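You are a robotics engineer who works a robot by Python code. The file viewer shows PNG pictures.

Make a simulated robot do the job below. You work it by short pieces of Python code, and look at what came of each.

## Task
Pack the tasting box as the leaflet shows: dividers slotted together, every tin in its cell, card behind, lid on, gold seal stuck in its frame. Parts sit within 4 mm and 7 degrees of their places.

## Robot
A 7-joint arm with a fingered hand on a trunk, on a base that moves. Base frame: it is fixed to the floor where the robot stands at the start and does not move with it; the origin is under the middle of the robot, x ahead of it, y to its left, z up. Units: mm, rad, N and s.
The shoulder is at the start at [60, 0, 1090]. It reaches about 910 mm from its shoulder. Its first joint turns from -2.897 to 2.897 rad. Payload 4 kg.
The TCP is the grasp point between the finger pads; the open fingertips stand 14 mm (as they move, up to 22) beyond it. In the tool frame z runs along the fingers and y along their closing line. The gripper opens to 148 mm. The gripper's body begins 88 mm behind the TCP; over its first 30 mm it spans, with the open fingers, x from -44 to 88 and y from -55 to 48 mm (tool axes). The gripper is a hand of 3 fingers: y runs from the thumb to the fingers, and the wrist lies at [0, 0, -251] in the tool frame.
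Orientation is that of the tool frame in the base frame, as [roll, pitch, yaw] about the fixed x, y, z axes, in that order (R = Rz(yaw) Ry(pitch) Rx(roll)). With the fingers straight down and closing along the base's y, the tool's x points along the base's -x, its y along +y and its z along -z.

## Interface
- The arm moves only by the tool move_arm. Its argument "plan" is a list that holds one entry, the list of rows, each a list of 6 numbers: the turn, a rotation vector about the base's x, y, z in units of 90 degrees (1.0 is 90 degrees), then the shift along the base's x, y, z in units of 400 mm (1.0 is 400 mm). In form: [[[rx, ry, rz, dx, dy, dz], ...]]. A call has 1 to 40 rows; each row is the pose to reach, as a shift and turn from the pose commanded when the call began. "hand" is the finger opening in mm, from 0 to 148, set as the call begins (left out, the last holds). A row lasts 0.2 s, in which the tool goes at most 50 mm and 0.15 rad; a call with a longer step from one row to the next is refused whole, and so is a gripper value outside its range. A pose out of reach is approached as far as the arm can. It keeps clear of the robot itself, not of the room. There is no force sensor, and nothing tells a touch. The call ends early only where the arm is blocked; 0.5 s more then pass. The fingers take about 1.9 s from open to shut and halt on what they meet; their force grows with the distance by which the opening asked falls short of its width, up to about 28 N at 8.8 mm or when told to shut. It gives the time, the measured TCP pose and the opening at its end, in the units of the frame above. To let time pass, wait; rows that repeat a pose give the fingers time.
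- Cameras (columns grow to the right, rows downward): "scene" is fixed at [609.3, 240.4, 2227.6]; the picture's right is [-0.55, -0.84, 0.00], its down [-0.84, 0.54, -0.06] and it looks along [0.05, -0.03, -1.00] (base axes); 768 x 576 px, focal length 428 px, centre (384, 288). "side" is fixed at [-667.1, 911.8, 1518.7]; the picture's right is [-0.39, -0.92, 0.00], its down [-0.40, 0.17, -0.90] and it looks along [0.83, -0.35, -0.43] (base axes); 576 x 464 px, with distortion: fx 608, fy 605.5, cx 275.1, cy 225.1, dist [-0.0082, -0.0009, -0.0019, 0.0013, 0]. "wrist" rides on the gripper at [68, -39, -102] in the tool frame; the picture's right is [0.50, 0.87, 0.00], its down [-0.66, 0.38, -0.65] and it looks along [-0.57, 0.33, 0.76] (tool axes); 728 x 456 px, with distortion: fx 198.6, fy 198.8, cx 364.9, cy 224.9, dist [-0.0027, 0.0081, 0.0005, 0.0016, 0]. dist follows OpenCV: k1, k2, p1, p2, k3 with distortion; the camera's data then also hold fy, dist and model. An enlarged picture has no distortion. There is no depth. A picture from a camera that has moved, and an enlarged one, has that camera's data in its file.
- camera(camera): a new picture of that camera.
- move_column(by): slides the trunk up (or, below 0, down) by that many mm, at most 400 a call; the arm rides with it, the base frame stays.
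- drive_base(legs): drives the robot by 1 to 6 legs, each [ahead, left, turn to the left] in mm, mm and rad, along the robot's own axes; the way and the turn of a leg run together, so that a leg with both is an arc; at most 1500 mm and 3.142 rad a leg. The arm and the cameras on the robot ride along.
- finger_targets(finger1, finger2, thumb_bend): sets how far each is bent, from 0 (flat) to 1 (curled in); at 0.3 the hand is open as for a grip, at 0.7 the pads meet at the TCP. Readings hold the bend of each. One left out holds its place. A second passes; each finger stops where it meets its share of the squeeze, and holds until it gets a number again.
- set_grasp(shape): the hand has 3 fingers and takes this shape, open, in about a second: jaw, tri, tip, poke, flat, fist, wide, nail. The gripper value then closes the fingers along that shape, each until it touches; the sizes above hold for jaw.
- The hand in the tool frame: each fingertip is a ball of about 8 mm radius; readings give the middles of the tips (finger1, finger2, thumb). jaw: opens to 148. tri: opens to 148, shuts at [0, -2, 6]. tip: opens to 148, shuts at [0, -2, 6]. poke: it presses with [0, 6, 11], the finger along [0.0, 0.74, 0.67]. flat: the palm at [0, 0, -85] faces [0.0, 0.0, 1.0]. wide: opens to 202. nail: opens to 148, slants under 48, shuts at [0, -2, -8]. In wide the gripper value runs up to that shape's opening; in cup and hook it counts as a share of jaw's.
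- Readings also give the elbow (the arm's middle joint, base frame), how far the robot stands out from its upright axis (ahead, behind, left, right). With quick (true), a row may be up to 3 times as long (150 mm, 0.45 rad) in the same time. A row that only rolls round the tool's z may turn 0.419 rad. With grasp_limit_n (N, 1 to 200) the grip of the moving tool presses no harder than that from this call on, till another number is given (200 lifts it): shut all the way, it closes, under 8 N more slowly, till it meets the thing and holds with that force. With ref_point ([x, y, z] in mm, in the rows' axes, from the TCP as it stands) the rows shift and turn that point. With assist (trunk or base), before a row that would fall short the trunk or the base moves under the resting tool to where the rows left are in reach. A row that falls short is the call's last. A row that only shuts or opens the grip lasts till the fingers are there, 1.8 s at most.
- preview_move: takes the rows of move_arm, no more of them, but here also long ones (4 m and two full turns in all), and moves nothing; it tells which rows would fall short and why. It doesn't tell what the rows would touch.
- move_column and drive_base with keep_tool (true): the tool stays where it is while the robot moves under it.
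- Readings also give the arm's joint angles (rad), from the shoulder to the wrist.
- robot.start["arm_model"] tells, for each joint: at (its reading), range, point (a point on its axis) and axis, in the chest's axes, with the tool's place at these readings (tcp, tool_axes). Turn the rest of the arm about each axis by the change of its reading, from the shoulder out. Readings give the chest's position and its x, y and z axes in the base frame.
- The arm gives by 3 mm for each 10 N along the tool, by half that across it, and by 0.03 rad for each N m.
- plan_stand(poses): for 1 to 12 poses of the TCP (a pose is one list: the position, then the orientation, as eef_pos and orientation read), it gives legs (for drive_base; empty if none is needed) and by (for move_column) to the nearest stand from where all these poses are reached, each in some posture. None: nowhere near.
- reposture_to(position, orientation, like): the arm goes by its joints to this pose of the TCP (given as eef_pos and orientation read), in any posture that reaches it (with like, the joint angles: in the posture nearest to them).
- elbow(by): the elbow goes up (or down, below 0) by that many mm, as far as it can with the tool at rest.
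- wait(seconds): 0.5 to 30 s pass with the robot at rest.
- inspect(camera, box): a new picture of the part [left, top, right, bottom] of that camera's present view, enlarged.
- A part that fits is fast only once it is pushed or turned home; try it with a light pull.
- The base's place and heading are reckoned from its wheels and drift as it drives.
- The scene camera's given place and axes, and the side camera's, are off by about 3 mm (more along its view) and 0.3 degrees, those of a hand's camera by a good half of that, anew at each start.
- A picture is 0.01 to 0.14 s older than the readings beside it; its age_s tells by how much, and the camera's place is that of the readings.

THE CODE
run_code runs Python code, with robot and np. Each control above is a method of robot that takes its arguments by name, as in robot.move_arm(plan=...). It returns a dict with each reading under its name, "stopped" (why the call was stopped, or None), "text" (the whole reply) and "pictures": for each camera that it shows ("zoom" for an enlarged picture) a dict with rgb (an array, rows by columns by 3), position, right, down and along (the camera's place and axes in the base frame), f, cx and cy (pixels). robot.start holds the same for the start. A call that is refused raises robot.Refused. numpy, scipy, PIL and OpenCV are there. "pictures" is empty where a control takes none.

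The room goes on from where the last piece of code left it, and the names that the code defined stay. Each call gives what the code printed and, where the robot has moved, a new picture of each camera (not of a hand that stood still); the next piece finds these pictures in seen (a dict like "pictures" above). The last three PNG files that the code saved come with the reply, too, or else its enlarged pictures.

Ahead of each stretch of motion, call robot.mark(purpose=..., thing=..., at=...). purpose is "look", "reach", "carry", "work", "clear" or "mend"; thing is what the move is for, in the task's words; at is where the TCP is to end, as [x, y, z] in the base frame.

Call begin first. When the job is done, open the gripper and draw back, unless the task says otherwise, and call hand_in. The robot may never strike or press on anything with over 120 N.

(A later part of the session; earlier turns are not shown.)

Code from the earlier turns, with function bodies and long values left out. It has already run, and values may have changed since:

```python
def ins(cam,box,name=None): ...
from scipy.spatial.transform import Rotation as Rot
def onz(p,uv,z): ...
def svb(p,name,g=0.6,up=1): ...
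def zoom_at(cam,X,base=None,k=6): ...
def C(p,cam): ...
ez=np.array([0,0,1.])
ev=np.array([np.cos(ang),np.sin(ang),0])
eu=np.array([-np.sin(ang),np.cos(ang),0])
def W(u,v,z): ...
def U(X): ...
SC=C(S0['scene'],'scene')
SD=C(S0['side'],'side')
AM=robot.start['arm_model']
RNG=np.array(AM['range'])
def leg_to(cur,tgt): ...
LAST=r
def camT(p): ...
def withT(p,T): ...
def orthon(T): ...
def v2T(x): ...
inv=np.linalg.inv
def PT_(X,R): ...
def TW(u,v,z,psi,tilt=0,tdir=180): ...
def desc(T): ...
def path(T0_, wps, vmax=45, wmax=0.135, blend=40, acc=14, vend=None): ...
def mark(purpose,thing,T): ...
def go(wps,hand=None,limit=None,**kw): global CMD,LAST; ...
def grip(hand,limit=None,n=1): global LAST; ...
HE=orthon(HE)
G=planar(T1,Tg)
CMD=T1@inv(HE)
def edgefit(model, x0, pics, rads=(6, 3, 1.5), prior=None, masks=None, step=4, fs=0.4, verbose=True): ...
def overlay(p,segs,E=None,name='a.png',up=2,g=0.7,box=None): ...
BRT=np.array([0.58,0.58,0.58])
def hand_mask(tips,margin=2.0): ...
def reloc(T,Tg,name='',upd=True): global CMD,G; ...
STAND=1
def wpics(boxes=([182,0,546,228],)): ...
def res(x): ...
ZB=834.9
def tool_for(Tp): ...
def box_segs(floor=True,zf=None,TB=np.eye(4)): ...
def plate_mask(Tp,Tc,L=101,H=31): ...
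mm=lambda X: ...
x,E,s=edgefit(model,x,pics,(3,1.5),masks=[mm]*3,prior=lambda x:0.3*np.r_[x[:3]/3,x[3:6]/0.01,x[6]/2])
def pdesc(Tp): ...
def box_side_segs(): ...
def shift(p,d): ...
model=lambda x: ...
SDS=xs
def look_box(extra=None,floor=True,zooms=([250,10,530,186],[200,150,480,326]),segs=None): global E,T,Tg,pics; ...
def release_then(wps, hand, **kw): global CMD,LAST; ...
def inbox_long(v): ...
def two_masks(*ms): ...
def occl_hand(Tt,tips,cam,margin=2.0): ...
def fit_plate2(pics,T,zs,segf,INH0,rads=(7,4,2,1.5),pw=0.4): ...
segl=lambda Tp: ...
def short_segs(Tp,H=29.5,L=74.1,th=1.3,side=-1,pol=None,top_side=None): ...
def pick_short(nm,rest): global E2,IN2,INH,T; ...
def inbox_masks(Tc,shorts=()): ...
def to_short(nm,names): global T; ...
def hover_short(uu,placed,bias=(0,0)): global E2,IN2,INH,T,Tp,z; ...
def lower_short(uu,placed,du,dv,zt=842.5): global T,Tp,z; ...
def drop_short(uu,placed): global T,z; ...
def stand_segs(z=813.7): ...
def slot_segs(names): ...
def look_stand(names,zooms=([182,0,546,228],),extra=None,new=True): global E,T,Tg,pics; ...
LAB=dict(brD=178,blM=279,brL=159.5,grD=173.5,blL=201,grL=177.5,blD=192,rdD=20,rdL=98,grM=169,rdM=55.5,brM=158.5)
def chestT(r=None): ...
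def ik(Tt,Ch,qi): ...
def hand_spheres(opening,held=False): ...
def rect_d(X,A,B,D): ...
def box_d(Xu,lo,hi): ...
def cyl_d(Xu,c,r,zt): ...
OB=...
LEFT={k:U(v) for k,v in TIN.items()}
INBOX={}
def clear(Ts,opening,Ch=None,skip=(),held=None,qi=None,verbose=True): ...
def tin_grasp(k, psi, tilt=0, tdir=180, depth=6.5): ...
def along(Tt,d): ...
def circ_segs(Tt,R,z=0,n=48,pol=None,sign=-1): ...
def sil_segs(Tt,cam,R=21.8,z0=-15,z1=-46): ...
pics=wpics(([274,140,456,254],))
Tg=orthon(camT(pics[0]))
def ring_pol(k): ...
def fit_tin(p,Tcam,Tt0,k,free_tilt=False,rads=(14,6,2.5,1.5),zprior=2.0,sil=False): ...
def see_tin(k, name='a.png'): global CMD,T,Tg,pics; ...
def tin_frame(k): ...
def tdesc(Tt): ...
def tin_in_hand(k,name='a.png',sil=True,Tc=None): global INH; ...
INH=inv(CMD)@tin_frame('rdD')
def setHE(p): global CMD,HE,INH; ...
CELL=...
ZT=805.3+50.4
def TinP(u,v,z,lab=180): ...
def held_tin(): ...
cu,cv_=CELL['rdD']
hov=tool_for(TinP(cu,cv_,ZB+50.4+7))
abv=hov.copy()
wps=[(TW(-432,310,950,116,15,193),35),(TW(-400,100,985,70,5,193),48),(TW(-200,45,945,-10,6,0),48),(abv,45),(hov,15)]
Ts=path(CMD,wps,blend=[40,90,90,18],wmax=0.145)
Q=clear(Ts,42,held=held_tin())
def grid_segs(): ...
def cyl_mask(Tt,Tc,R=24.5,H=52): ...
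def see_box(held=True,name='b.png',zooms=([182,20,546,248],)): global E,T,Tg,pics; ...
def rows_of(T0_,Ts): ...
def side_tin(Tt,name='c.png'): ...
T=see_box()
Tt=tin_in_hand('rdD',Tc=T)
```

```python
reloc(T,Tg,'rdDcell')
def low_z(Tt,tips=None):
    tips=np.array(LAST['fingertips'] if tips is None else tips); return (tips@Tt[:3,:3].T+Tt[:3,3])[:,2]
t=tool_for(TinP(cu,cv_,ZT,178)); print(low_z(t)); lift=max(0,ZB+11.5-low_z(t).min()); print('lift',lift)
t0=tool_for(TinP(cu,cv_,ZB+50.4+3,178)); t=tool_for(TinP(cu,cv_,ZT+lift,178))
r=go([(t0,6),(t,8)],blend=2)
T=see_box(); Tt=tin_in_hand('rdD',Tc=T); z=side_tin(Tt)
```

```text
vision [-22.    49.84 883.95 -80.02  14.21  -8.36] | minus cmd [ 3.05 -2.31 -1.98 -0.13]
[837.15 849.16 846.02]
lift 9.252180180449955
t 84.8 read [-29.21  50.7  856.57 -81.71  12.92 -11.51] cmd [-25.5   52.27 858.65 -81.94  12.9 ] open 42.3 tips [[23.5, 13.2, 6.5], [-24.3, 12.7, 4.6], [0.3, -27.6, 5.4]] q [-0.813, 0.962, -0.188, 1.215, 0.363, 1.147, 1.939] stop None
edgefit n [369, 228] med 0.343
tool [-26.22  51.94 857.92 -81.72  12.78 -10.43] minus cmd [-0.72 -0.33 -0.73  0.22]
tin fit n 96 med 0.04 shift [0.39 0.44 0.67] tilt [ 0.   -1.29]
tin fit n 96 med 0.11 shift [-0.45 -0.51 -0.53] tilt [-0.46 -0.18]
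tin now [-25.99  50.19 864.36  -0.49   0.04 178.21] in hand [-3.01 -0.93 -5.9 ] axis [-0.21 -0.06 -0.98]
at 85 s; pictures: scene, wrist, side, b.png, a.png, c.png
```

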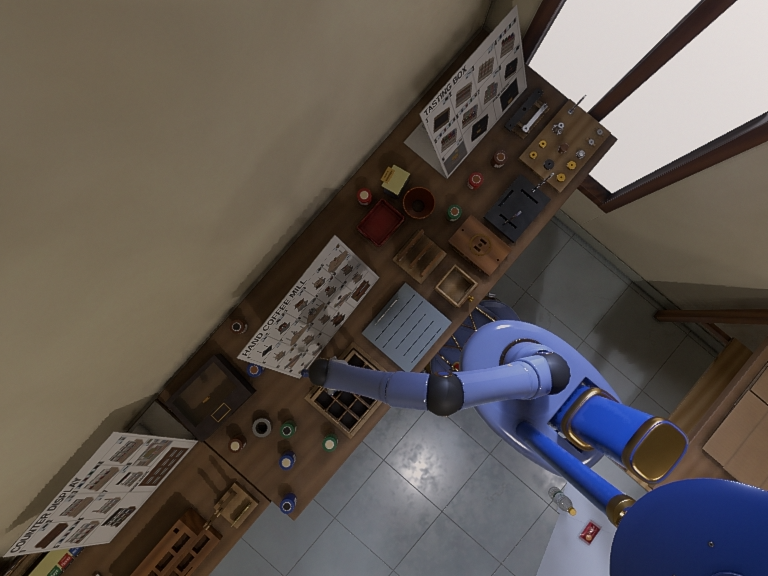

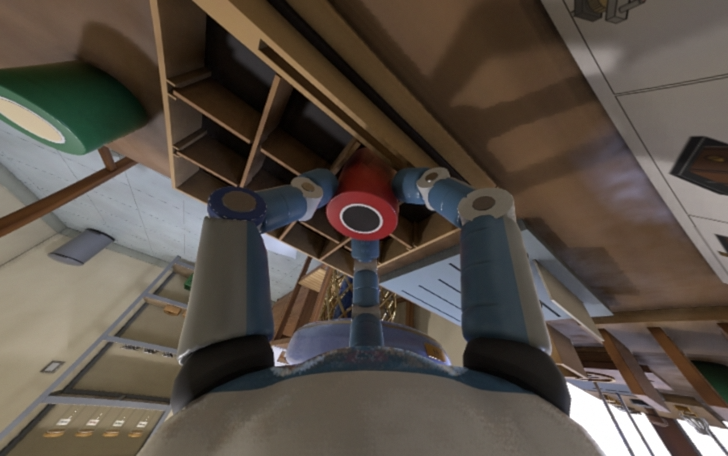

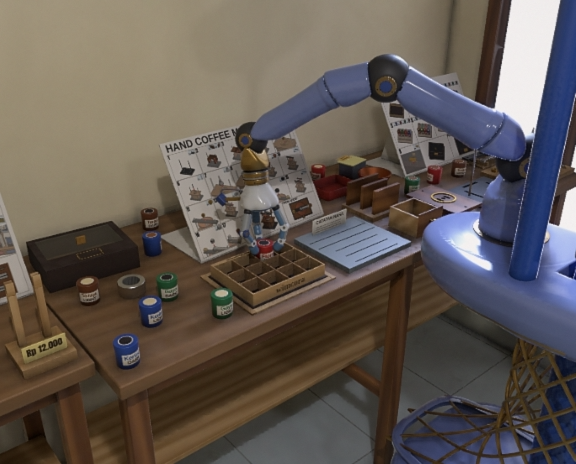

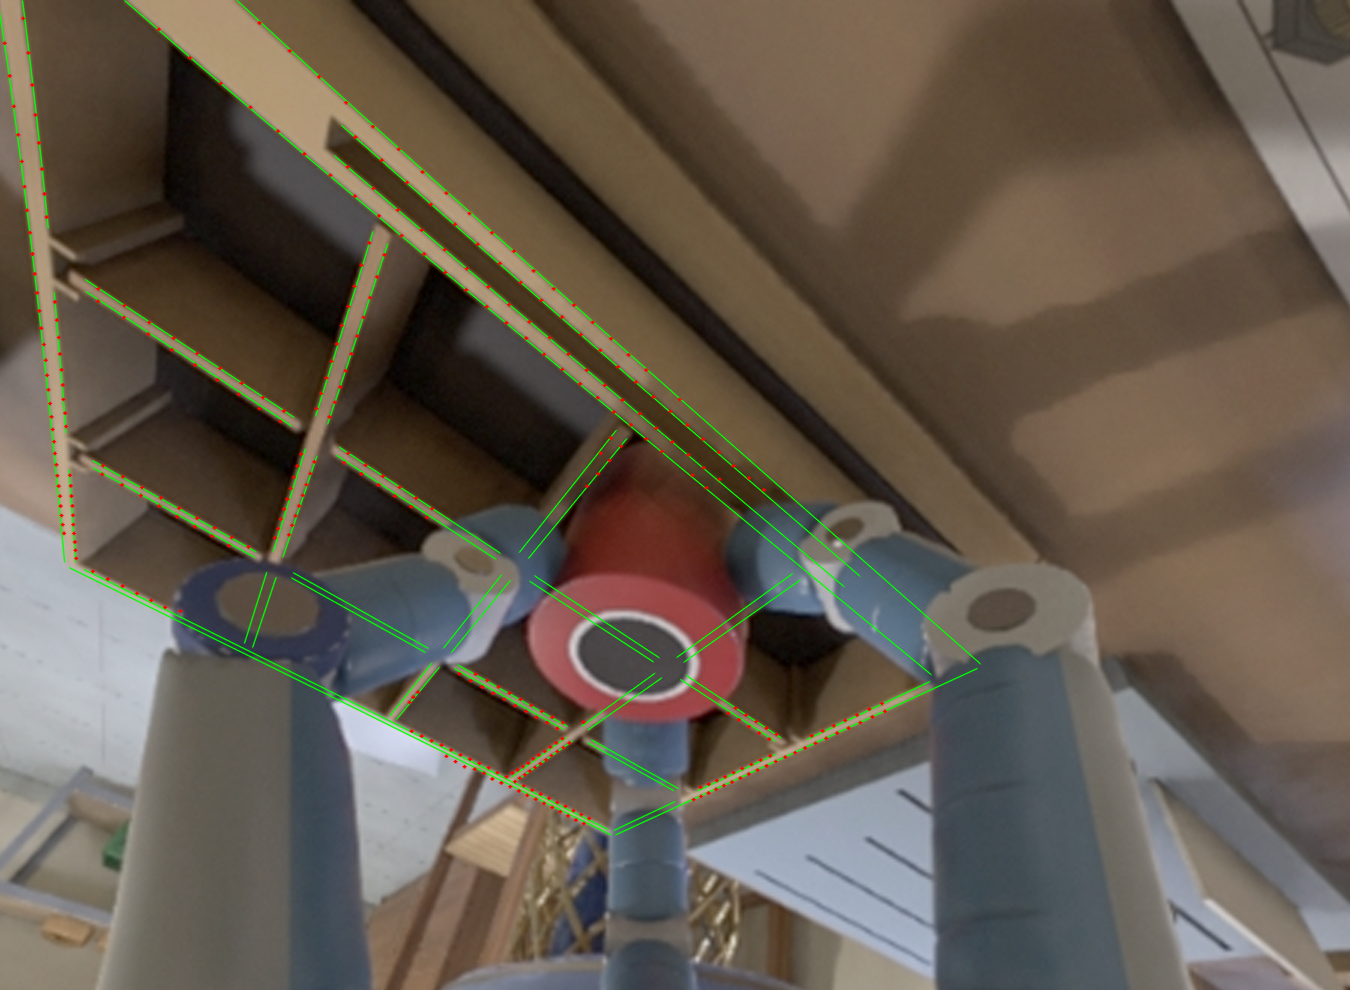

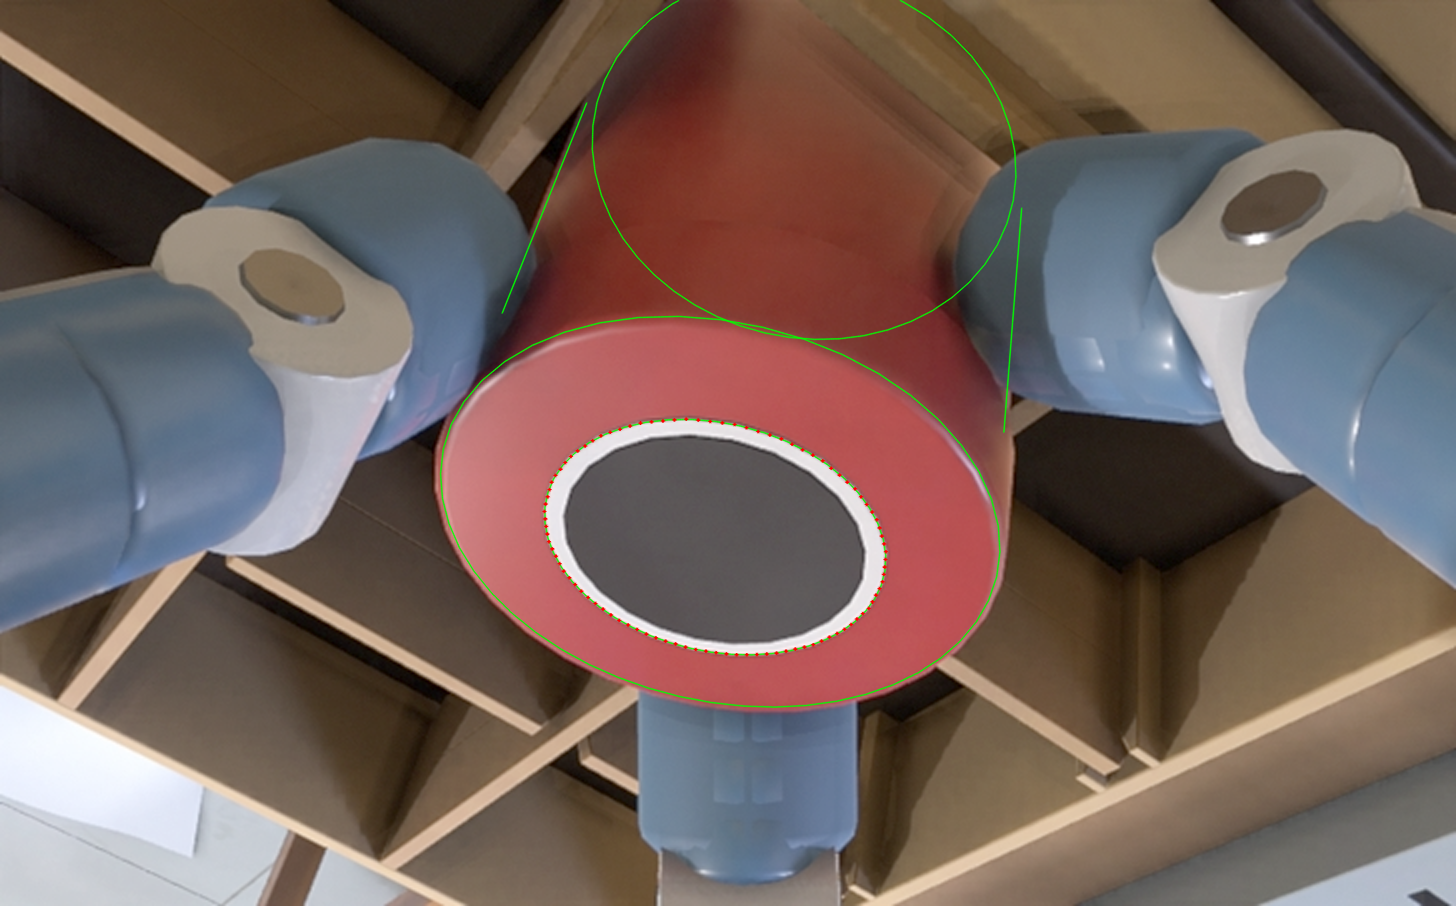

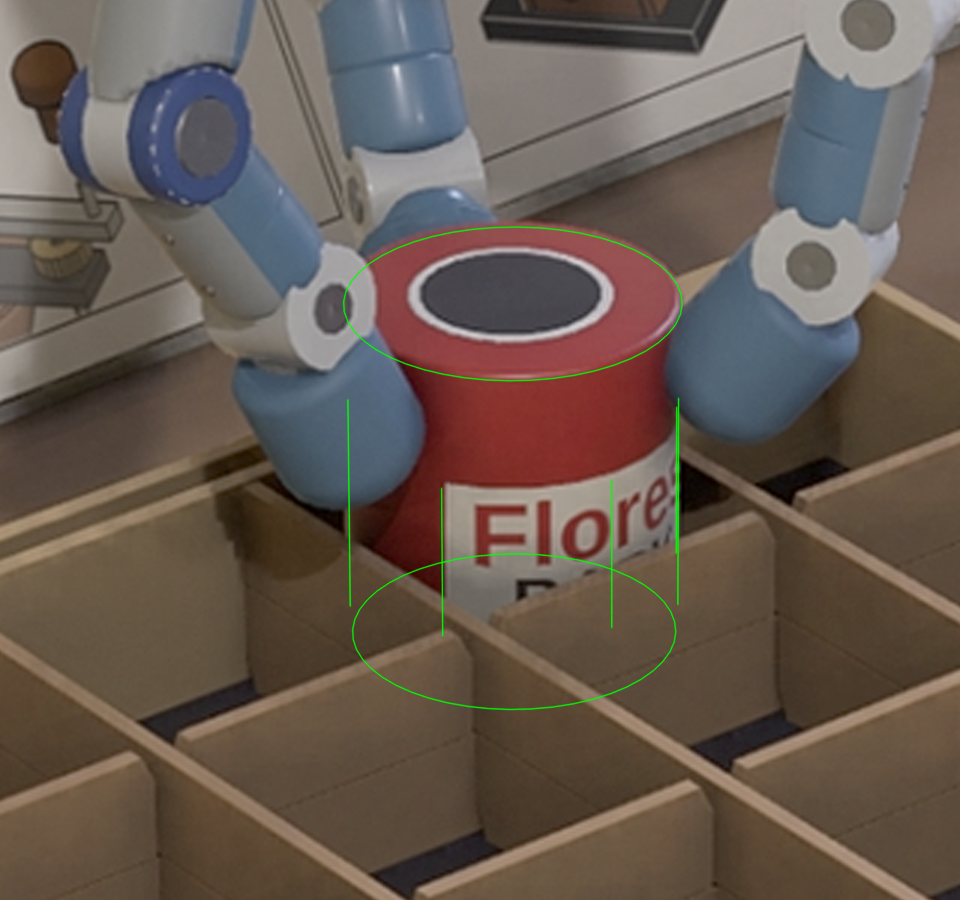

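```python
reloc(T,Tg,'rdDlow')
mark('clear','red dark tin',W(-26,52,885))
r=grip(52)
t=CMD.copy(); t[2,3]+=30
r=go([(t,16)])
INBOX['rdD']=CELL['rdD']
z=side_tin(TinP(*CELL['rdD'],855.3))
f=C(ins('scene',[400,380,660,576]),'scene'); svb(f,'a.png',0.7)
for nm,p in dict(bottle1=(551,490),bottle2=(574,514),packet=(590,533),sheet=(556,487),sheet2=(537,575)).items(): print(nm,U(onz(SC,p,15)))
print('left leg',[U(onz(SD,p,z_)) for p,z_ in (((125,402),760),((148,396),760))])
```

```text
vision [-26.22  51.94 857.92 -81.72  12.78 -10.43] | minus cmd [-0.72 -0.33 -0.73  0.22]
t 86.3 read [-29.08  49.64 856.57 -81.71  12.92 -11.51] cmd [-26.22  51.94 857.92 -81.72  12.78] open 51.9 tips [[30.2, 17.2, 6.4], [-28.3, 15.9, 5.7], [0.2, -34.2, 6.4]] q [-0.813, 0.962, -0.188, 1.215, 0.363, 1.145, 1.939] stop None
t 87.5 read [-26.99  48.87 888.67 -81.71  12.92 -11.51] cmd [-26.22  51.94 887.92 -81.72  12.78] open 52.3 tips [[30.2, 17.2, 6.4], [-29.3, 16.9, 5.8], [0.2, -34.2, 6.4]] q [-0.819, 0.911, -0.195, 1.208, 0.353, 1.201, 1.955] stop None
bottle1 [ -138.71 -1125.86    15.  ]
bottle2 [ -123.44 -1287.38    15.  ]
packet [ -104.22 -1406.15    15.  ]
sheet [ -166.44 -1135.62    15.  ]
sheet2 [  223.93 -1333.53    15.  ]
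left leg [array([ 429.07, -125.41,  760.  ]), array([ 389.11, -137.16,  760.  ])]
at 88 s; pictures: scene, wrist, side, c.png, a.png
```

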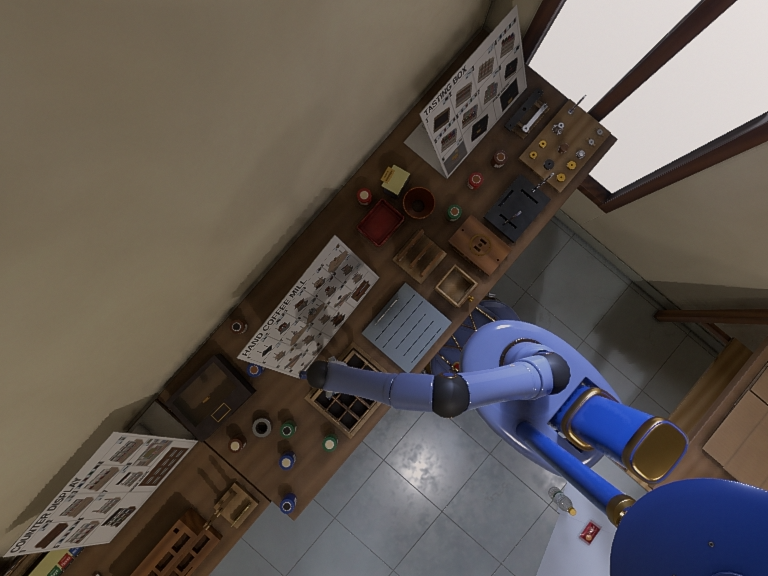

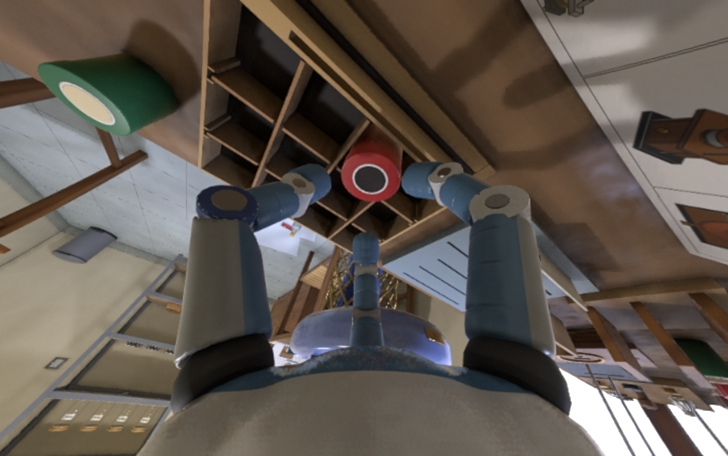

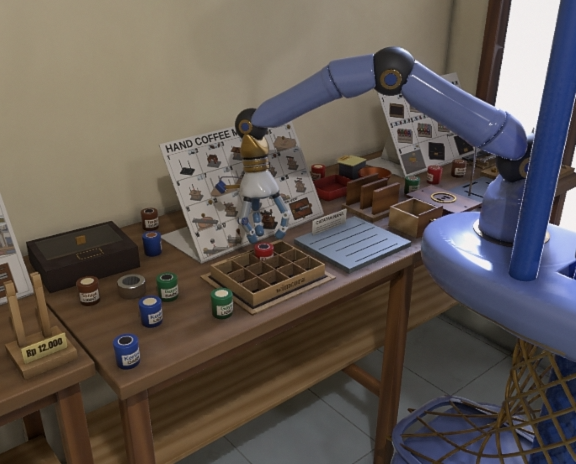

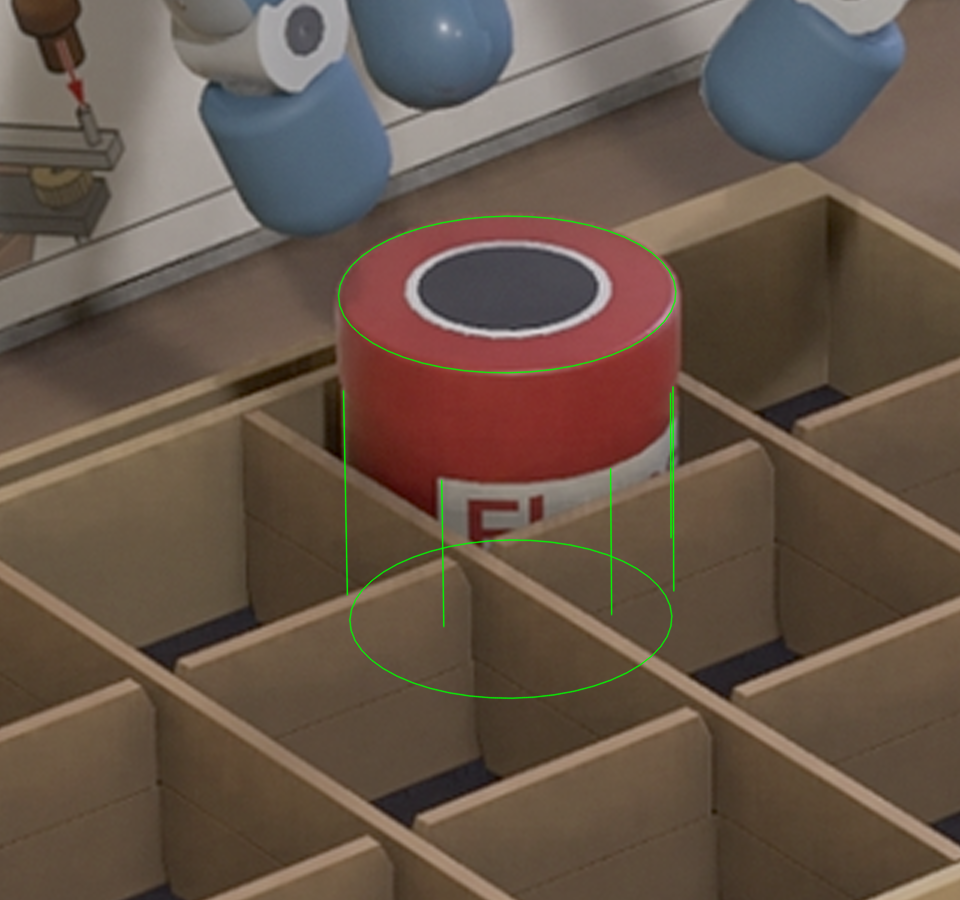

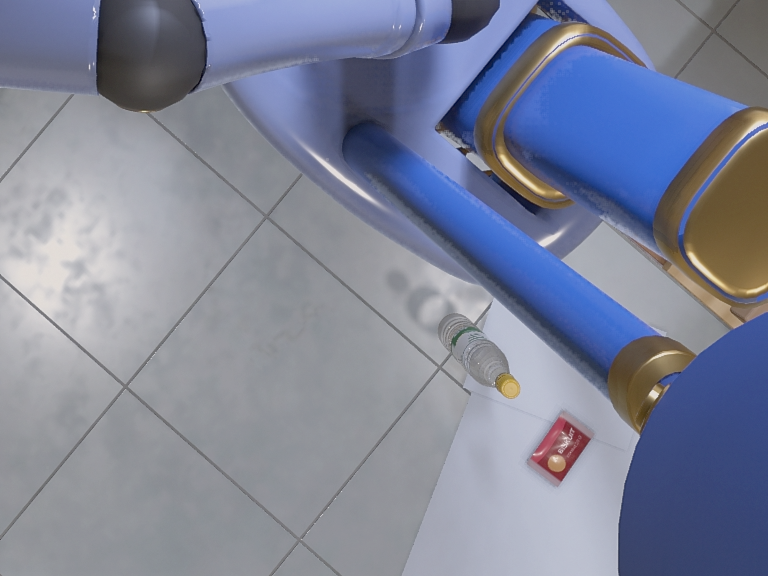

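```python
import inspect as _ins
print(OB)
print('STAND',STAND); print('G',G); print(desc(CMD)); print({k:v for k,v in LAST.items() if k not in('pictures','text')})
print(LEFT,INBOX)
```

```text
{'mill leaflet': <function <lambda> at 0x7fe741be1a80>, 'box leaflet': <function <lambda> at 0x7fe741be1b20>, 'counter leaflet': <function <lambda> at 0x7fe741be1bc0>, 'wall': <function <lambda> at 0x7fe741be1c60>, 'table': <function <lambda> at 0x7fe741be1d00>, 'tray': <function <lambda> at 0x7fe741be1da0>, 'rack': <function <lambda> at 0x7fe741be1e40>, 'drawer': <function <lambda> at 0x7fe741be1ee0>, 'hopper': <function <lambda> at 0x7fe741be1f80>, 'pad': <function <lambda> at 0x7fe741be2020>, 'plate': <function <lambda> at 0x7fe741be20c0>, 'rod1': <function <lambda> at 0x7fe741be2160>, 'rod2': <function <lambda> at 0x7fe741be2200>, 'burr': <function <lambda> at 0x7fe741be22a0>, 'lid': <function <lambda> at 0x7fe741be2340>, 'tab': <function <lambda> at 0x7fe741be23e0>, 'price': <function <lambda> at 0x7fe741be2480>, 'box': <function <lambda> at 0x7fe741be2520>, 'card': <function <lambda> at 0x7fe741be25c0>}
STAND 1
G [[ 1.   -0.01  0.   -2.61]
 [ 0.01  1.    0.   -1.91]
 [ 0.    0.    1.   -1.63]
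 [ 0.    0.    0.    1.  ]]
[-26.22  51.94 887.92 -81.72  12.78 -10.43]
{'stopped': None, 'time': 87.5, 'eef_pos': [514.2, 445.5, 890.3], 'orientation': [-3.064, 0.212, 0.426], 'opening': 52.3, 'shape': 'jaw', 'bend': [0.56, 0.56, 0.55], 'fingertips': [[30.2, 17.2, 6.4], [-29.3, 16.9, 5.8], [0.2, -34.2, 6.4]], 'joint angles': [-0.819, 0.911, -0.195, 1.208, 0.353, 1.201, 1.955], 'elbow': [386.0, 215.5, 1267.7], "joints allow a turn about the tool's z of": [1.222, -5.585], 'trunk travel left (down, up)': [-525.0, 65.0], 'robot x, y, heading': [185.6, -50.2, 0.275], 'stands out': [561.0, 328.0, 463.0, 312.0], 'chest position': [186.2, -52.6, 1089.3], 'chest axes': [[0.9636, 0.2675, -0.0001], [-0.2675, 0.9636, -0.0002], [0.0, 0.0002, 1.0]]}
{'brD': array([ 80.76, 415.62, 850.43]), 'blM': array([145.6 , 282.84, 850.43]), 'brL': array([360.56, 170.3 , 850.43]), 'grD': array([219.75,  77.97, 850.44]), 'blL': array([294.48,  14.62, 850.43]), 'grL': array([164.32, -51.08, 850.43]), 'blD': array([392.67, -75.16, 850.43]), 'rdL': array([-507.08,  387.08,  850.43]), 'grM': array([-658.03,  129.06,  850.43]), 'rdM': array([-785.97,  144.84,  850.43]), 'brM': array([-895.52,  131.8 ,  850.43])} {'rdD': (-25.2, 50.6)}
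at 88 s; pictures: none, as the robot has not moved
```

```python
p=robot.camera(camera='scene')['pictures']['scene']; svb(p,'a.png',1,2)
p=robot.camera(camera='side')['pictures']['side']; svb(p,'b.png',1,2)
```

```text
at 88 s; pictures: a.png, b.png
```

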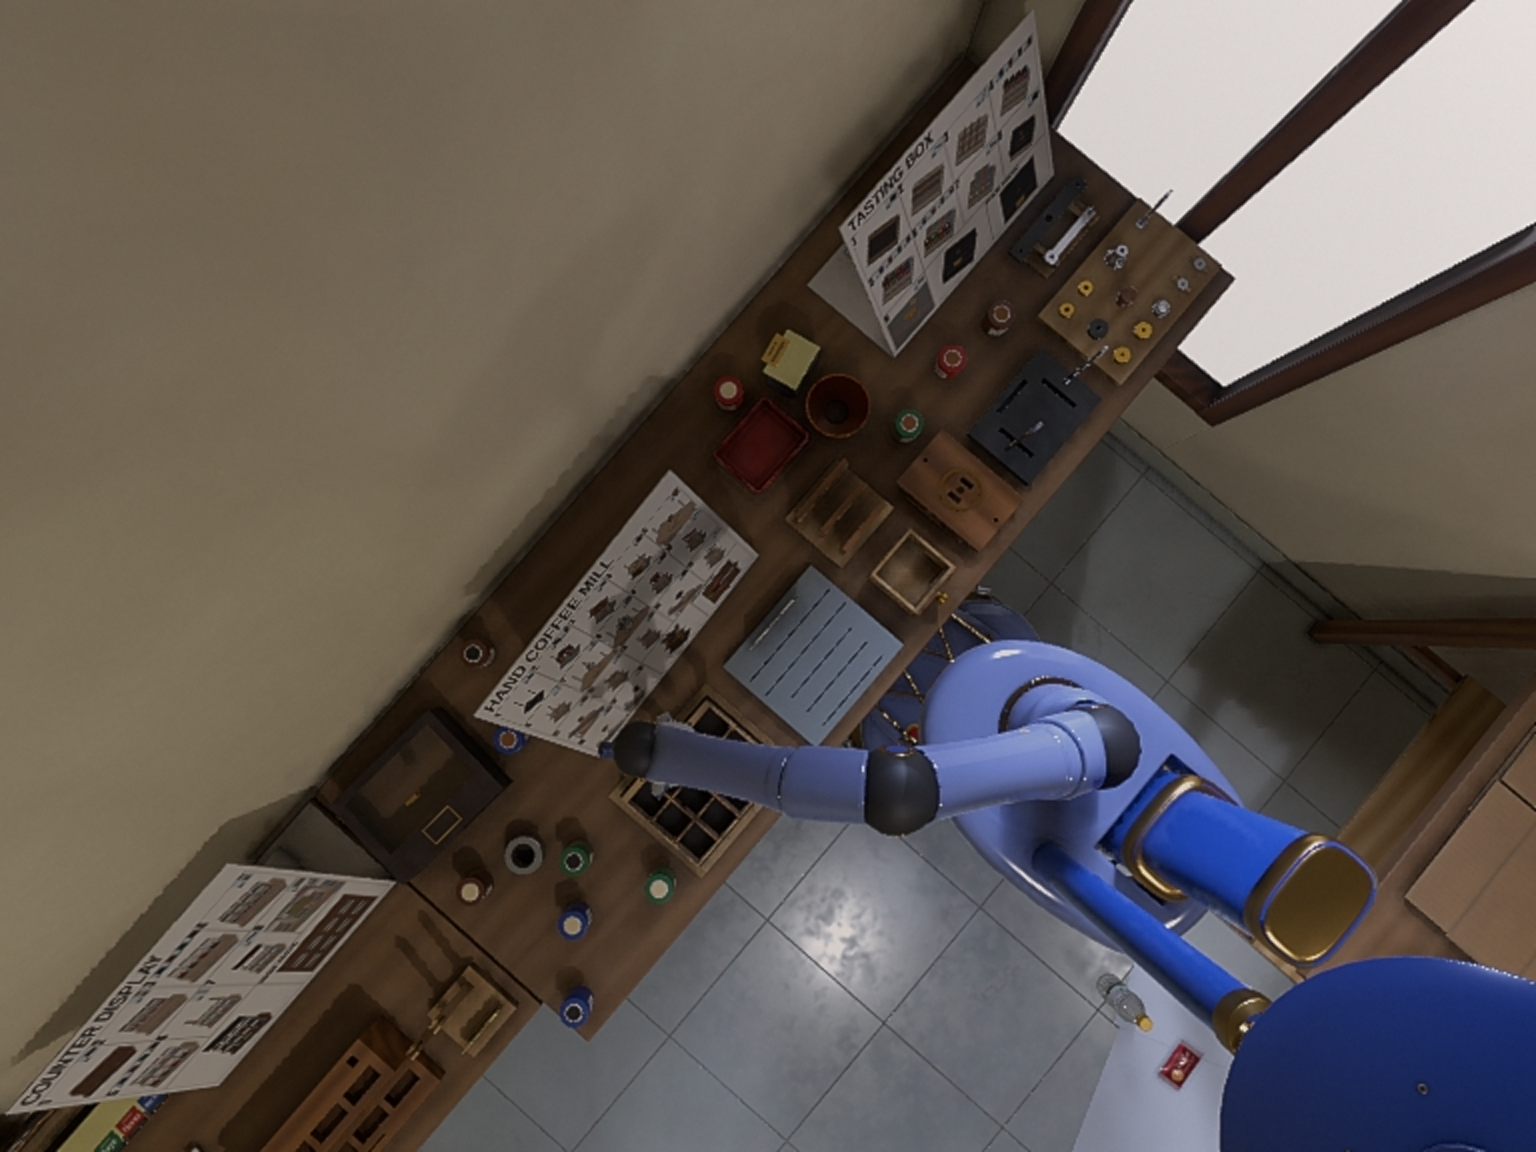

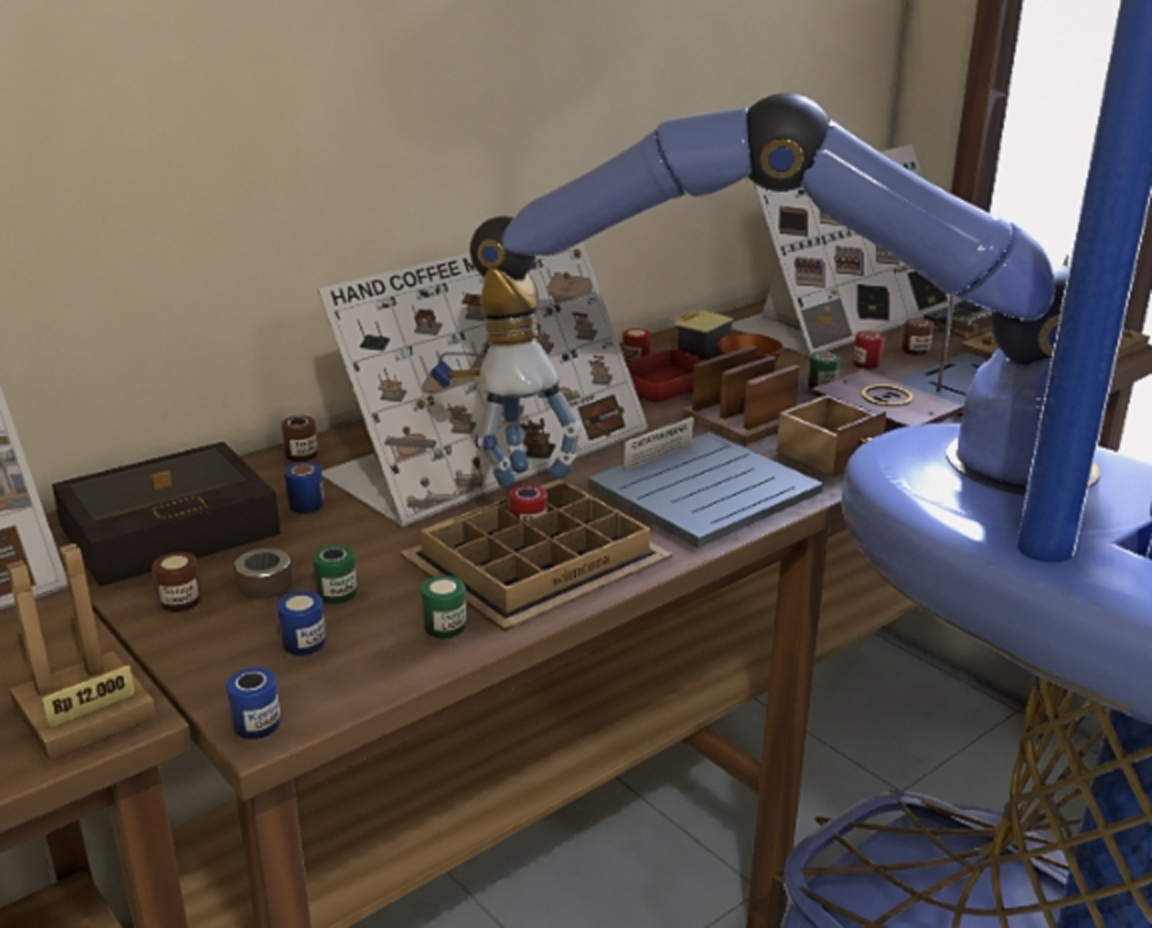

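```python
def chest_at(u,v,z=1089.3+60,h=0):
    a_=np.radians(h); x=np.cos(a_)*ev+np.sin(a_)*eu
    return PT_(W(u,v,z),np.c_[x,np.cross(ez,x),ez])
print(U(chestT()[:3,3]), np.degrees(np.arctan2(chestT()[:3,0]@eu,chestT()[:3,0]@ev)))
ChA=chest_at(90,-335)
import itertools
q0=np.array([0,0.9,0,1.2,0,1.0,0.])
for k,psis,tl in [('grD',[150,30,-90],[(0,0)]),('brD',[150,30,-90,165,45,-75],[(18,120),(18,135),(15,135),(20,150)]),('blD',[-150,-30,90],[(0,0)]),('blM',[-30,-150,90],[(5,90),(0,0)])]:
    for psi in psis:
        for t,td in tl:
            g=tin_grasp(k,psi+(LAB[k]-180 if k!='blM' else 0),t,td,5.5)
            print(k,psi,t,td,end=' : ')
            qi=q0.copy(); qi[6]=np.clip(-np.radians(psi),-2.8,2.8)
            clear([along(g,-42),along(g,-20),g],58 if k=='brD' else 66,ChA,skip=(k,),qi=qi)
```

```text
[-418.2  -401.29 1087.67] -0.1284599441066456
grD 150 0 0 : ik err 0.0 q4 min 1.47 q7 -0.8 -0.71 [((26.8, 2, 29), 'burr')]
grD 30 0 0 : ik err 0.0 q4 min 1.47 q7 1.3 1.39 [((26.8, 2, 14), 'burr')]
grD -90 0 0 : ik err 0.1 q4 min 1.47 q7 3.0 3.0 [((26.8, 2, 44), 'burr')]
brD 150 18 120 : ik err 46.2 q4 min 0.38 q7 -0.4 -0.37 [((10.1, 2, 85), 'mill leaflet'), ((11.8, 2, 34), 'wall'), ((15.2, 2, 29), 'table')]
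brD 150 18 135 : ik err 36.9 q4 min 0.39 q7 -0.43 -0.39 [((0.4, 2, 85), 'mill leaflet'), ((15.4, 2, 34), 'wall'), ((16.1, 2, 29), 'table')]
brD 150 15 135 : ik err 39.6 q4 min 0.37 q7 -0.5 -0.47 [((-1.8, 2, 85), 'mill leaflet'), ((13.2, 2, 34), 'wall'), ((19.1, 2, 29), 'table')]
brD 150 20 150 : ik err 26.7 q4 min 0.42 q7 -0.45 -0.4 [((-10.4, 2, 85), 'mill leaflet'), ((15.8, 2, 14), 'table'), ((19.9, 2, 34), 'wall')]
brD 30 18 120 : ik err 46.2 q4 min 0.38 q7 1.69 1.73 [((10.1, 2, 85), 'mill leaflet'), ((10.3, 2, 19), 'wall'), ((15.2, 2, 14), 'table')]
brD 30 18 135 : ik err 36.9 q4 min 0.39 q7 1.67 1.71 [((0.4, 2, 85), 'mill leaflet'), ((12.5, 2, 24), 'wall'), ((16.1, 2, 14), 'table')]
brD 30 15 135 : ik err 39.6 q4 min 0.37 q7 1.6 1.63 [((-1.7, 2, 85), 'mill leaflet'), ((11.4, 2, 24), 'wall'), ((19.1, 2, 14), 'table')]
brD 30 20 150 : ik err 26.7 q4 min 0.42 q7 1.64 1.7 [((-10.3, 2, 85), 'mill leaflet'), ((14.7, 2, 24), 'wall'), ((15.8, 2, 44), 'table')]
brD -90 18 120 : ik err 67.4 q4 min 0.59 q7 3.0 3.0 [((-18.9, 2, 73), 'wall'), ((-9.9, 2, 85), 'mill leaflet'), ((15.2, 2, 44), 'table')]
brD -90 18 135 : ik err 55.3 q4 min 0.6 q7 3.0 3.0 [((-14.3, 2, 85), 'mill leaflet'), ((-10.6, 2, 73), 'wall'), ((16.1, 2, 44), 'table')]
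brD -90 15 135 : ik err 56.4 q4 min 0.56 q7 3.0 3.0 [((-15.0, 2, 73), 'wall'), ((-13.7, 2, 85), 'mill leaflet'), ((19.1, 2, 44), 'table')]
brD -90 20 150 : ik err 41.8 q4 min 0.62 q7 3.0 3.0 [((-18.0, 2, 85), 'mill leaflet'), ((0.1, 2, 73), 'wall'), ((15.8, 2, 29), 'table')]
brD 165 18 120 : ik err 45.6 q4 min 0.38 q7 -0.67 -0.63 [((5.6, 2, 34), 'wall'), ((10.9, 2, 85), 'mill leaflet'), ((15.5, 2, 29), 'table')]
brD 165 18 135 : ik err 36.4 q4 min 0.39 q7 -0.69 -0.65 [((0.9, 2, 85), 'mill leaflet'), ((9.2, 2, 34), 'wall'), ((15.2, 2, 29), 'table')]
brD 165 15 135 : ik err 39.3 q4 min 0.37 q7 -0.76 -0.73 [((-1.2, 2, 85), 'mill leaflet'), ((7.1, 2, 34), 'wall'), ((18.2, 2, 29), 'table')]
brD 165 20 150 : ik err 26.5 q4 min 0.42 q7 -0.72 -0.66 [((-10.2, 2, 85), 'mill leaflet'), ((13.8, 2, 34), 'wall'), ((14.2, 2, 29), 'table')]
brD 45 18 120 : ik err 45.6 q4 min 0.38 q7 1.43 1.46 [((3.9, 2, 19), 'wall'), ((10.9, 2, 85), 'mill leaflet'), ((15.5, 2, 14), 'table')]
brD 45 18 135 : ik err 36.5 q4 min 0.39 q7 1.4 1.44 [((0.9, 2, 85), 'mill leaflet'), ((6.8, 2, 24), 'wall'), ((15.2, 2, 14), 'table')]
brD 45 15 135 : ik err 39.3 q4 min 0.37 q7 1.33 1.36 [((-1.2, 2, 85), 'mill leaflet'), ((5.4, 2, 19), 'wall'), ((18.2, 2, 14), 'table')]
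brD 45 20 150 : ik err 26.5 q4 min 0.42 q7 1.38 1.43 [((-10.2, 2, 85), 'mill leaflet'), ((9.1, 2, 24), 'wall'), ((14.2, 2, 14), 'table')]
brD -75 18 120 : ik err 57.1 q4 min 0.48 q7 3.0 3.0 [((-6.1, 2, 73), 'wall'), ((-4.3, 2, 85), 'mill leaflet'), ((15.5, 2, 44), 'table')]
brD -75 18 135 : ik err 46.2 q4 min 0.5 q7 3.0 3.0 [((-11.4, 2, 85), 'mill leaflet'), ((2.0, 2, 73), 'wall'), ((15.2, 2, 44), 'table')]
brD -75 15 135 : ik err 47.1 q4 min 0.45 q7 3.0 3.0 [((-10.2, 2, 85), 'mill leaflet'), ((-2.2, 2, 73), 'wall'), ((18.2, 2, 44), 'table')]
brD -75 20 150 : ik err 34.4 q4 min 0.52 q7 3.0 3.0 [((-18.9, 2, 85), 'mill leaflet'), ((9.1, 2, 9), 'wall'), ((14.2, 2, 44), 'table')]
blD -150 0 0 : ik err 0.0 q4 min 1.52 q7 2.38 2.38 [((25.7, 0, 34), 'price')]
blD -30 0 0 : ik err 0.0 q4 min 1.52 q7 2.62 2.75 [((23.6, 2, 4), 'price')]
blD 90 0 0 : ik err 0.0 q4 min 1.52 q7 0.53 0.65 [((23.6, 2, 19), 'price')]
blM -30 5 90 : ik err 0.0 q4 min 0.65 q7 2.35 2.36 [((5.6, 2, 9), 'lid'), ((17.3, 0, 55), 'mill leaflet'), ((29.0, 2, 14), 'table')]
blM -30 0 0 : ik err 0.0 q4 min 0.67 q7 2.23 2.24 [((5.1, 0, 55), 'mill leaflet'), ((7.3, 2, 9), 'lid')]
blM -150 5 90 : ik err 0.0 q4 min 0.65 q7 1.67 1.67 [((5.6, 2, 24), 'lid'), ((17.3, 0, 47), 'mill leaflet'), ((29.0, 2, 29), 'table')]
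blM -150 0 0 : ik err 95.3 q4 min 0.67 q7 1.62 3.0 [((5.1, 0, 47), 'mill leaflet'), ((7.4, 2, 24), 'lid')]
blM 90 5 90 : ik err 0.0 q4 min 0.65 q7 0.26 0.26 [((5.6, 2, 24), 'lid'), ((17.3, 0, 63), 'mill leaflet'), ((29.0, 2, 14), 'table')]
blM 90 0 0 : ik err 0.0 q4 min 0.67 q7 0.14 0.15 [((5.1, 0, 63), 'mill leaflet'), ((7.3, 2, 24), 'lid')]
at 88 s; pictures: none, as the robot has not moved
```

```python
print(RNG)
print(ik(CMD,chestT(),np.array(LAST['joint angles'])))
for psi in (-90,-30,30,90,150):
    qi=np.array([-0.35,0.5,0,1.5,0,1.0,np.clip(0.3-np.radians(psi),-2.9,2.9)])
    print(psi,ik(tin_grasp('grD',psi),ChA,qi))
print(robot.start['arm_model'])
```

```text
[[-2.86  2.86]
 [-1.47  2.06]
 [-2.57  2.57]
 [ 0.03  2.57]
 [-2.86  2.86]
 [-2.01  2.01]
 [-3.    3.  ]]
(array([-1.26,  2.06, -0.79,  0.88,  1.31,  1.01,  3.  ]), np.float64(63.56550310270864))
-90 (array([-0.79,  1.72, -0.23,  1.47,  0.91,  0.16,  3.  ]), np.float64(0.020497199627738674))
-30 (array([-0.63,  1.66, -0.03,  1.47,  0.66,  0.07,  2.17]), np.float64(0.004135123261286136))
30 (array([-0.63,  1.66, -0.03,  1.47,  0.66,  0.07,  1.12]), np.float64(0.004135484930327327))
90 (array([-0.63,  1.66, -0.03,  1.47,  0.66,  0.07,  0.07]), np.float64(0.004135555559070762))
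150 (array([-0.63,  1.66, -0.03,  1.47,  0.66,  0.07, -0.97]), np.float64(0.004135275012697742))
{'at': [-0.04922, -0.06597, -0.33912, 1.87396, -0.02251, 1.33012, -1.85476], 'range': [[-2.86234, 2.86234], [-1.46608, 2.05949], [-2.56563, 2.56563], [0.03491, 2.56563], [-2.86234, 2.86234], [-2.00713, 2.00713], [-3.00197, 3.00197]], 'point': [[60.0, 0.0, -161.7], [60.0, 0.0, 0.2], [53.3, -0.4, 101.0], [72.7, -11.6, 338.3], [177.3, -43.0, 349.1], [382.3, -102.8, 296.6], [382.3, -102.8, 226.6]], 'axis': [[0.0, 0.0, -1.0], [-0.0491, 0.9988, 0.0], [-0.0659, -0.0033, 0.9978], [0.2852, 0.9582, 0.022], [0.9322, -0.272, -0.2385], [0.2801, 0.96, 0.0001], [-0.0001, 0.0001, -1.0]], 'slides': [False, False, False, False, False, False, False], 'tcp': [382.3, -102.8, 46.0], 'tool_axes': [[-1.0, -0.0001, 0.0001], [-0.0001, 1.0, 0.0001], [-0.0001, 0.0001, -1.0]]}
at 88 s; pictures: none, as the robot has not moved
```

```python
q0=np.array(AM['at'])
print(ik(CMD,chestT(),np.array(LAST['joint angles'])))
def qinit(Tt,Ch):
    d=inv(Ch)@Tt; az=np.arctan2(d[1,3],d[0,3]-60); ps=np.arctan2(d[1,1],d[0,1])
    q7=(az-0.06-ps+np.pi)%(2*np.pi)-np.pi
    return np.array([-az,0.6,0,1.5,0,1.0,np.clip(q7,-2.95,2.95)])
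for k,psis,tl in [('grD',[150,30,-90],[(0,0)]),('brD',[150,30,-90,165,45,-75],[(18,120),(18,130),(16,120)]),('blD',[-150,-30,90],[(0,0)]),('blM',[-30,-150,90],[(5,90),(0,0)])]:
    for psi in psis:
        for t,td in tl:
            g=tin_grasp(k,psi+(LAB[k]-180 if k!='blM' else 0),t,td,5.5)
            print(k,psi,t,td,end=' : ')
            clear([along(g,-42),along(g,-20),g],58 if k=='brD' else 66,ChA,skip=(k,),qi=qinit(g,ChA))
```

```text
(array([-0.72,  0.92, -0.02,  1.17,  0.21,  1.2 ,  2.04]), np.float64(0.0002913893718644117))
grD 150 0 0 : ik err 0.0 q4 min 2.15 q7 -2.16 -2.15 [((26.8, 2, 29), 'burr')]
grD 30 0 0 : ik err 0.0 q4 min 2.15 q7 -0.06 -0.06 [((26.8, 2, 14), 'burr')]
grD -90 0 0 : ik err 0.0 q4 min 2.15 q7 2.03 2.04 [((26.8, 2, 44), 'burr')]
brD 150 18 120 : ik err 0.0 q4 min 0.5 q7 -2.36 -2.35 [((11.8, 2, 34), 'wall'), ((15.2, 2, 29), 'table'), ((16.5, 2, 83), 'mill leaflet')]
brD 150 18 130 : ik err 0.0 q4 min 0.69 q7 -2.34 -2.33 [((13.1, 2, 84), 'mill leaflet'), ((14.3, 2, 34), 'wall'), ((15.7, 2, 29), 'table')]
brD 150 16 120 : ik err 0.0 q4 min 0.42 q7 -2.4 -2.39 [((10.6, 2, 83), 'mill leaflet'), ((10.8, 2, 34), 'wall'), ((17.2, 2, 29), 'table')]
brD 30 18 120 : ik err 0.0 q4 min 0.5 q7 -0.27 -0.25 [((10.3, 2, 19), 'wall'), ((15.2, 2, 14), 'table'), ((16.5, 2, 83), 'mill leaflet')]
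brD 30 18 130 : ik err 0.0 q4 min 0.69 q7 -0.24 -0.24 [((12.0, 2, 24), 'wall'), ((13.1, 2, 84), 'mill leaflet'), ((15.7, 2, 14), 'table')]
brD 30 16 120 : ik err 0.0 q4 min 0.42 q7 -0.31 -0.29 [((9.3, 2, 19), 'wall'), ((10.6, 2, 83), 'mill leaflet'), ((17.2, 2, 14), 'table')]
brD -90 18 120 : ik err 0.0 q4 min 0.5 q7 1.83 1.84 [((-18.9, 2, 73), 'wall'), ((15.2, 2, 44), 'table'), ((16.5, 2, 83), 'mill leaflet')]
brD -90 18 130 : ik err 0.0 q4 min 0.69 q7 1.85 1.86 [((-13.2, 2, 73), 'wall'), ((13.1, 2, 84), 'mill leaflet'), ((15.7, 2, 44), 'table')]
brD -90 16 120 : ik err 0.0 q4 min 0.42 q7 1.78 1.8 [((-20.9, 2, 73), 'wall'), ((10.6, 2, 83), 'mill leaflet'), ((17.2, 2, 44), 'table')]
brD 165 18 120 : ik err 0.0 q4 min 0.51 q7 -2.62 -2.61 [((5.6, 2, 34), 'wall'), ((15.5, 2, 29), 'table'), ((17.3, 2, 83), 'mill leaflet')]
brD 165 18 130 : ik err 0.0 q4 min 0.69 q7 -2.6 -2.59 [((8.0, 2, 34), 'wall'), ((13.6, 2, 84), 'mill leaflet'), ((15.2, 2, 29), 'table')]
brD 165 16 120 : ik err 0.0 q4 min 0.42 q7 -2.67 -2.65 [((4.6, 2, 34), 'wall'), ((11.4, 2, 83), 'mill leaflet'), ((17.5, 2, 29), 'table')]
brD 45 18 120 : ik err 0.0 q4 min 0.5 q7 -0.53 -0.51 [((3.9, 2, 19), 'wall'), ((15.5, 2, 14), 'table'), ((17.3, 2, 83), 'mill leaflet')]
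brD 45 18 130 : ik err 0.0 q4 min 0.69 q7 -0.51 -0.5 [((6.3, 2, 24), 'wall'), ((13.7, 2, 84), 'mill leaflet'), ((15.2, 2, 14), 'table')]
brD 45 16 120 : ik err 0.0 q4 min 0.42 q7 -0.57 -0.55 [((2.9, 2, 19), 'wall'), ((11.4, 2, 83), 'mill leaflet'), ((17.5, 2, 14), 'table')]
brD -75 18 120 : ik err 0.0 q4 min 0.5 q7 1.57 1.58 [((-6.1, 2, 73), 'wall'), ((15.5, 2, 44), 'table'), ((17.3, 2, 83), 'mill leaflet')]
brD -75 18 130 : ik err 0.0 q4 min 0.69 q7 1.59 1.6 [((-0.6, 2, 73), 'wall'), ((13.6, 2, 84), 'mill leaflet'), ((15.2, 2, 44), 'table')]
brD -75 16 120 : ik err 0.0 q4 min 0.42 q7 1.52 1.54 [((-8.0, 2, 73), 'wall'), ((11.4, 2, 83), 'mill leaflet'), ((17.5, 2, 44), 'table')]
blD -150 0 0 : ik err 0.0 q4 min 2.2 q7 -2.89 -2.89 [((25.7, 0, 34), 'price')]
blD -30 0 0 : ik err 0.0 q4 min 2.2 q7 1.3 1.3 [((23.6, 2, 4), 'price')]
blD 90 0 0 : ik err 0.0 q4 min 2.2 q7 -0.8 -0.79 [((23.6, 2, 19), 'price')]
blM -30 5 90 : ik err 0.0 q4 min 1.32 q7 0.73 0.74 [((5.6, 2, 9), 'lid'), ((17.3, 0, 55), 'mill leaflet'), ((29.0, 2, 14), 'table')]
blM -30 0 0 : ik err 0.0 q4 min 1.34 q7 0.62 0.62 [((5.1, 0, 55), 'mill leaflet'), ((7.3, 2, 9), 'lid')]
blM -150 5 90 : ik err 0.0 q4 min 1.32 q7 2.83 2.84 [((5.6, 2, 24), 'lid'), ((17.3, 0, 47), 'mill leaflet'), ((29.0, 2, 29), 'table')]
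blM -150 0 0 : ik err 0.0 q4 min 1.34 q7 2.72 2.72 [((5.1, 0, 47), 'mill leaflet'), ((7.4, 2, 24), 'lid')]
blM 90 5 90 : ik err 0.0 q4 min 1.32 q7 -1.36 -1.35 [((5.6, 2, 24), 'lid'), ((17.3, 0, 63), 'mill leaflet'), ((29.0, 2, 14), 'table')]
blM 90 0 0 : ik err 0.0 q4 min 1.34 q7 -1.47 -1.47 [((5.1, 0, 63), 'mill leaflet'), ((7.3, 2, 24), 'lid')]
at 88 s; pictures: none, as the robot has not moved
```

```python
def base_now(r=None):
    r=LAST if r is None else r; x,y,h=r['robot x, y, heading']; X=(G@np.r_[x,y,0,1])[:3]
    return np.array([X[0],X[1],h+np.arctan2(G[1,0],G[0,0])])
def base_uv(r=None):
    b=base_now(r); return np.r_[U(np.r_[b[:2],0])[:2],np.degrees(b[2]-np.arctan2(ev[1],ev[0]))]
def stand_xy(u,v,h=0): return np.r_[W(u,v,0)[:2],np.arctan2(ev[1],ev[0])+np.radians(h)]
print(base_uv())
g=tin_grasp('grD',-96.5,0,0,5.5)
mark('reach','green dark tin',along(g,-42))
r=robot.move_column(by=60); LAST=r; print(r['stopped'],r['chest position'],r['eef_pos'])
b0=base_now(); w1=stand_xy(-75,base_uv()[1],base_uv()[2]); w2=stand_xy(88,-331,base_uv()[2])
legs=[leg_to(b0,w1),leg_to(w1,w2)]; print(legs)
r=robot.drive_base(legs=legs,keep_tool=True); LAST=r; print(r['text'])
print(base_uv())
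```

```text
[-415.73 -401.22    0.11]
None [186.8, -52.0, 1149.7] [514.5, 444.7, 948.9]
[[0.671803119735884, 340.7247874318796, 0.0], [70.54481327910842, 162.86122444360765, 0.0]]
time: 99.8
eef_pos: [516.8, 433.1, 949.3]
orientation: [-3.063, 0.209, 0.414]
opening: 52.3
shape: jaw
bend: [0.56, 0.56, 0.55]
fingertips: [[30.2, 17.2, 6.4], [-29.3, 16.9, 5.8], [0.2, -34.2, 6.4]]
joint angles: [-0.049, 0.471, -0.419, 2.1, 0.206, 0.843, 0.922]
elbow: [360.9, 497.1, 1434.6]
trunk travel left (down, up): [-585.0, 5.0]
robot x, y, heading: [131.3, 441.4, 0.259]
stands out: [490.0, 331.0, 336.0, 293.0]
chest position: [125.4, 437.7, 1149.9]
chest axes: [[0.9665, 0.2568, 0.0001], [-0.2568, 0.9665, 0.0003], [0.0, -0.0003, 1.0]]
[  72.31 -320.95   -0.8 ]
at 100 s; pictures: scene, wrist, side
```

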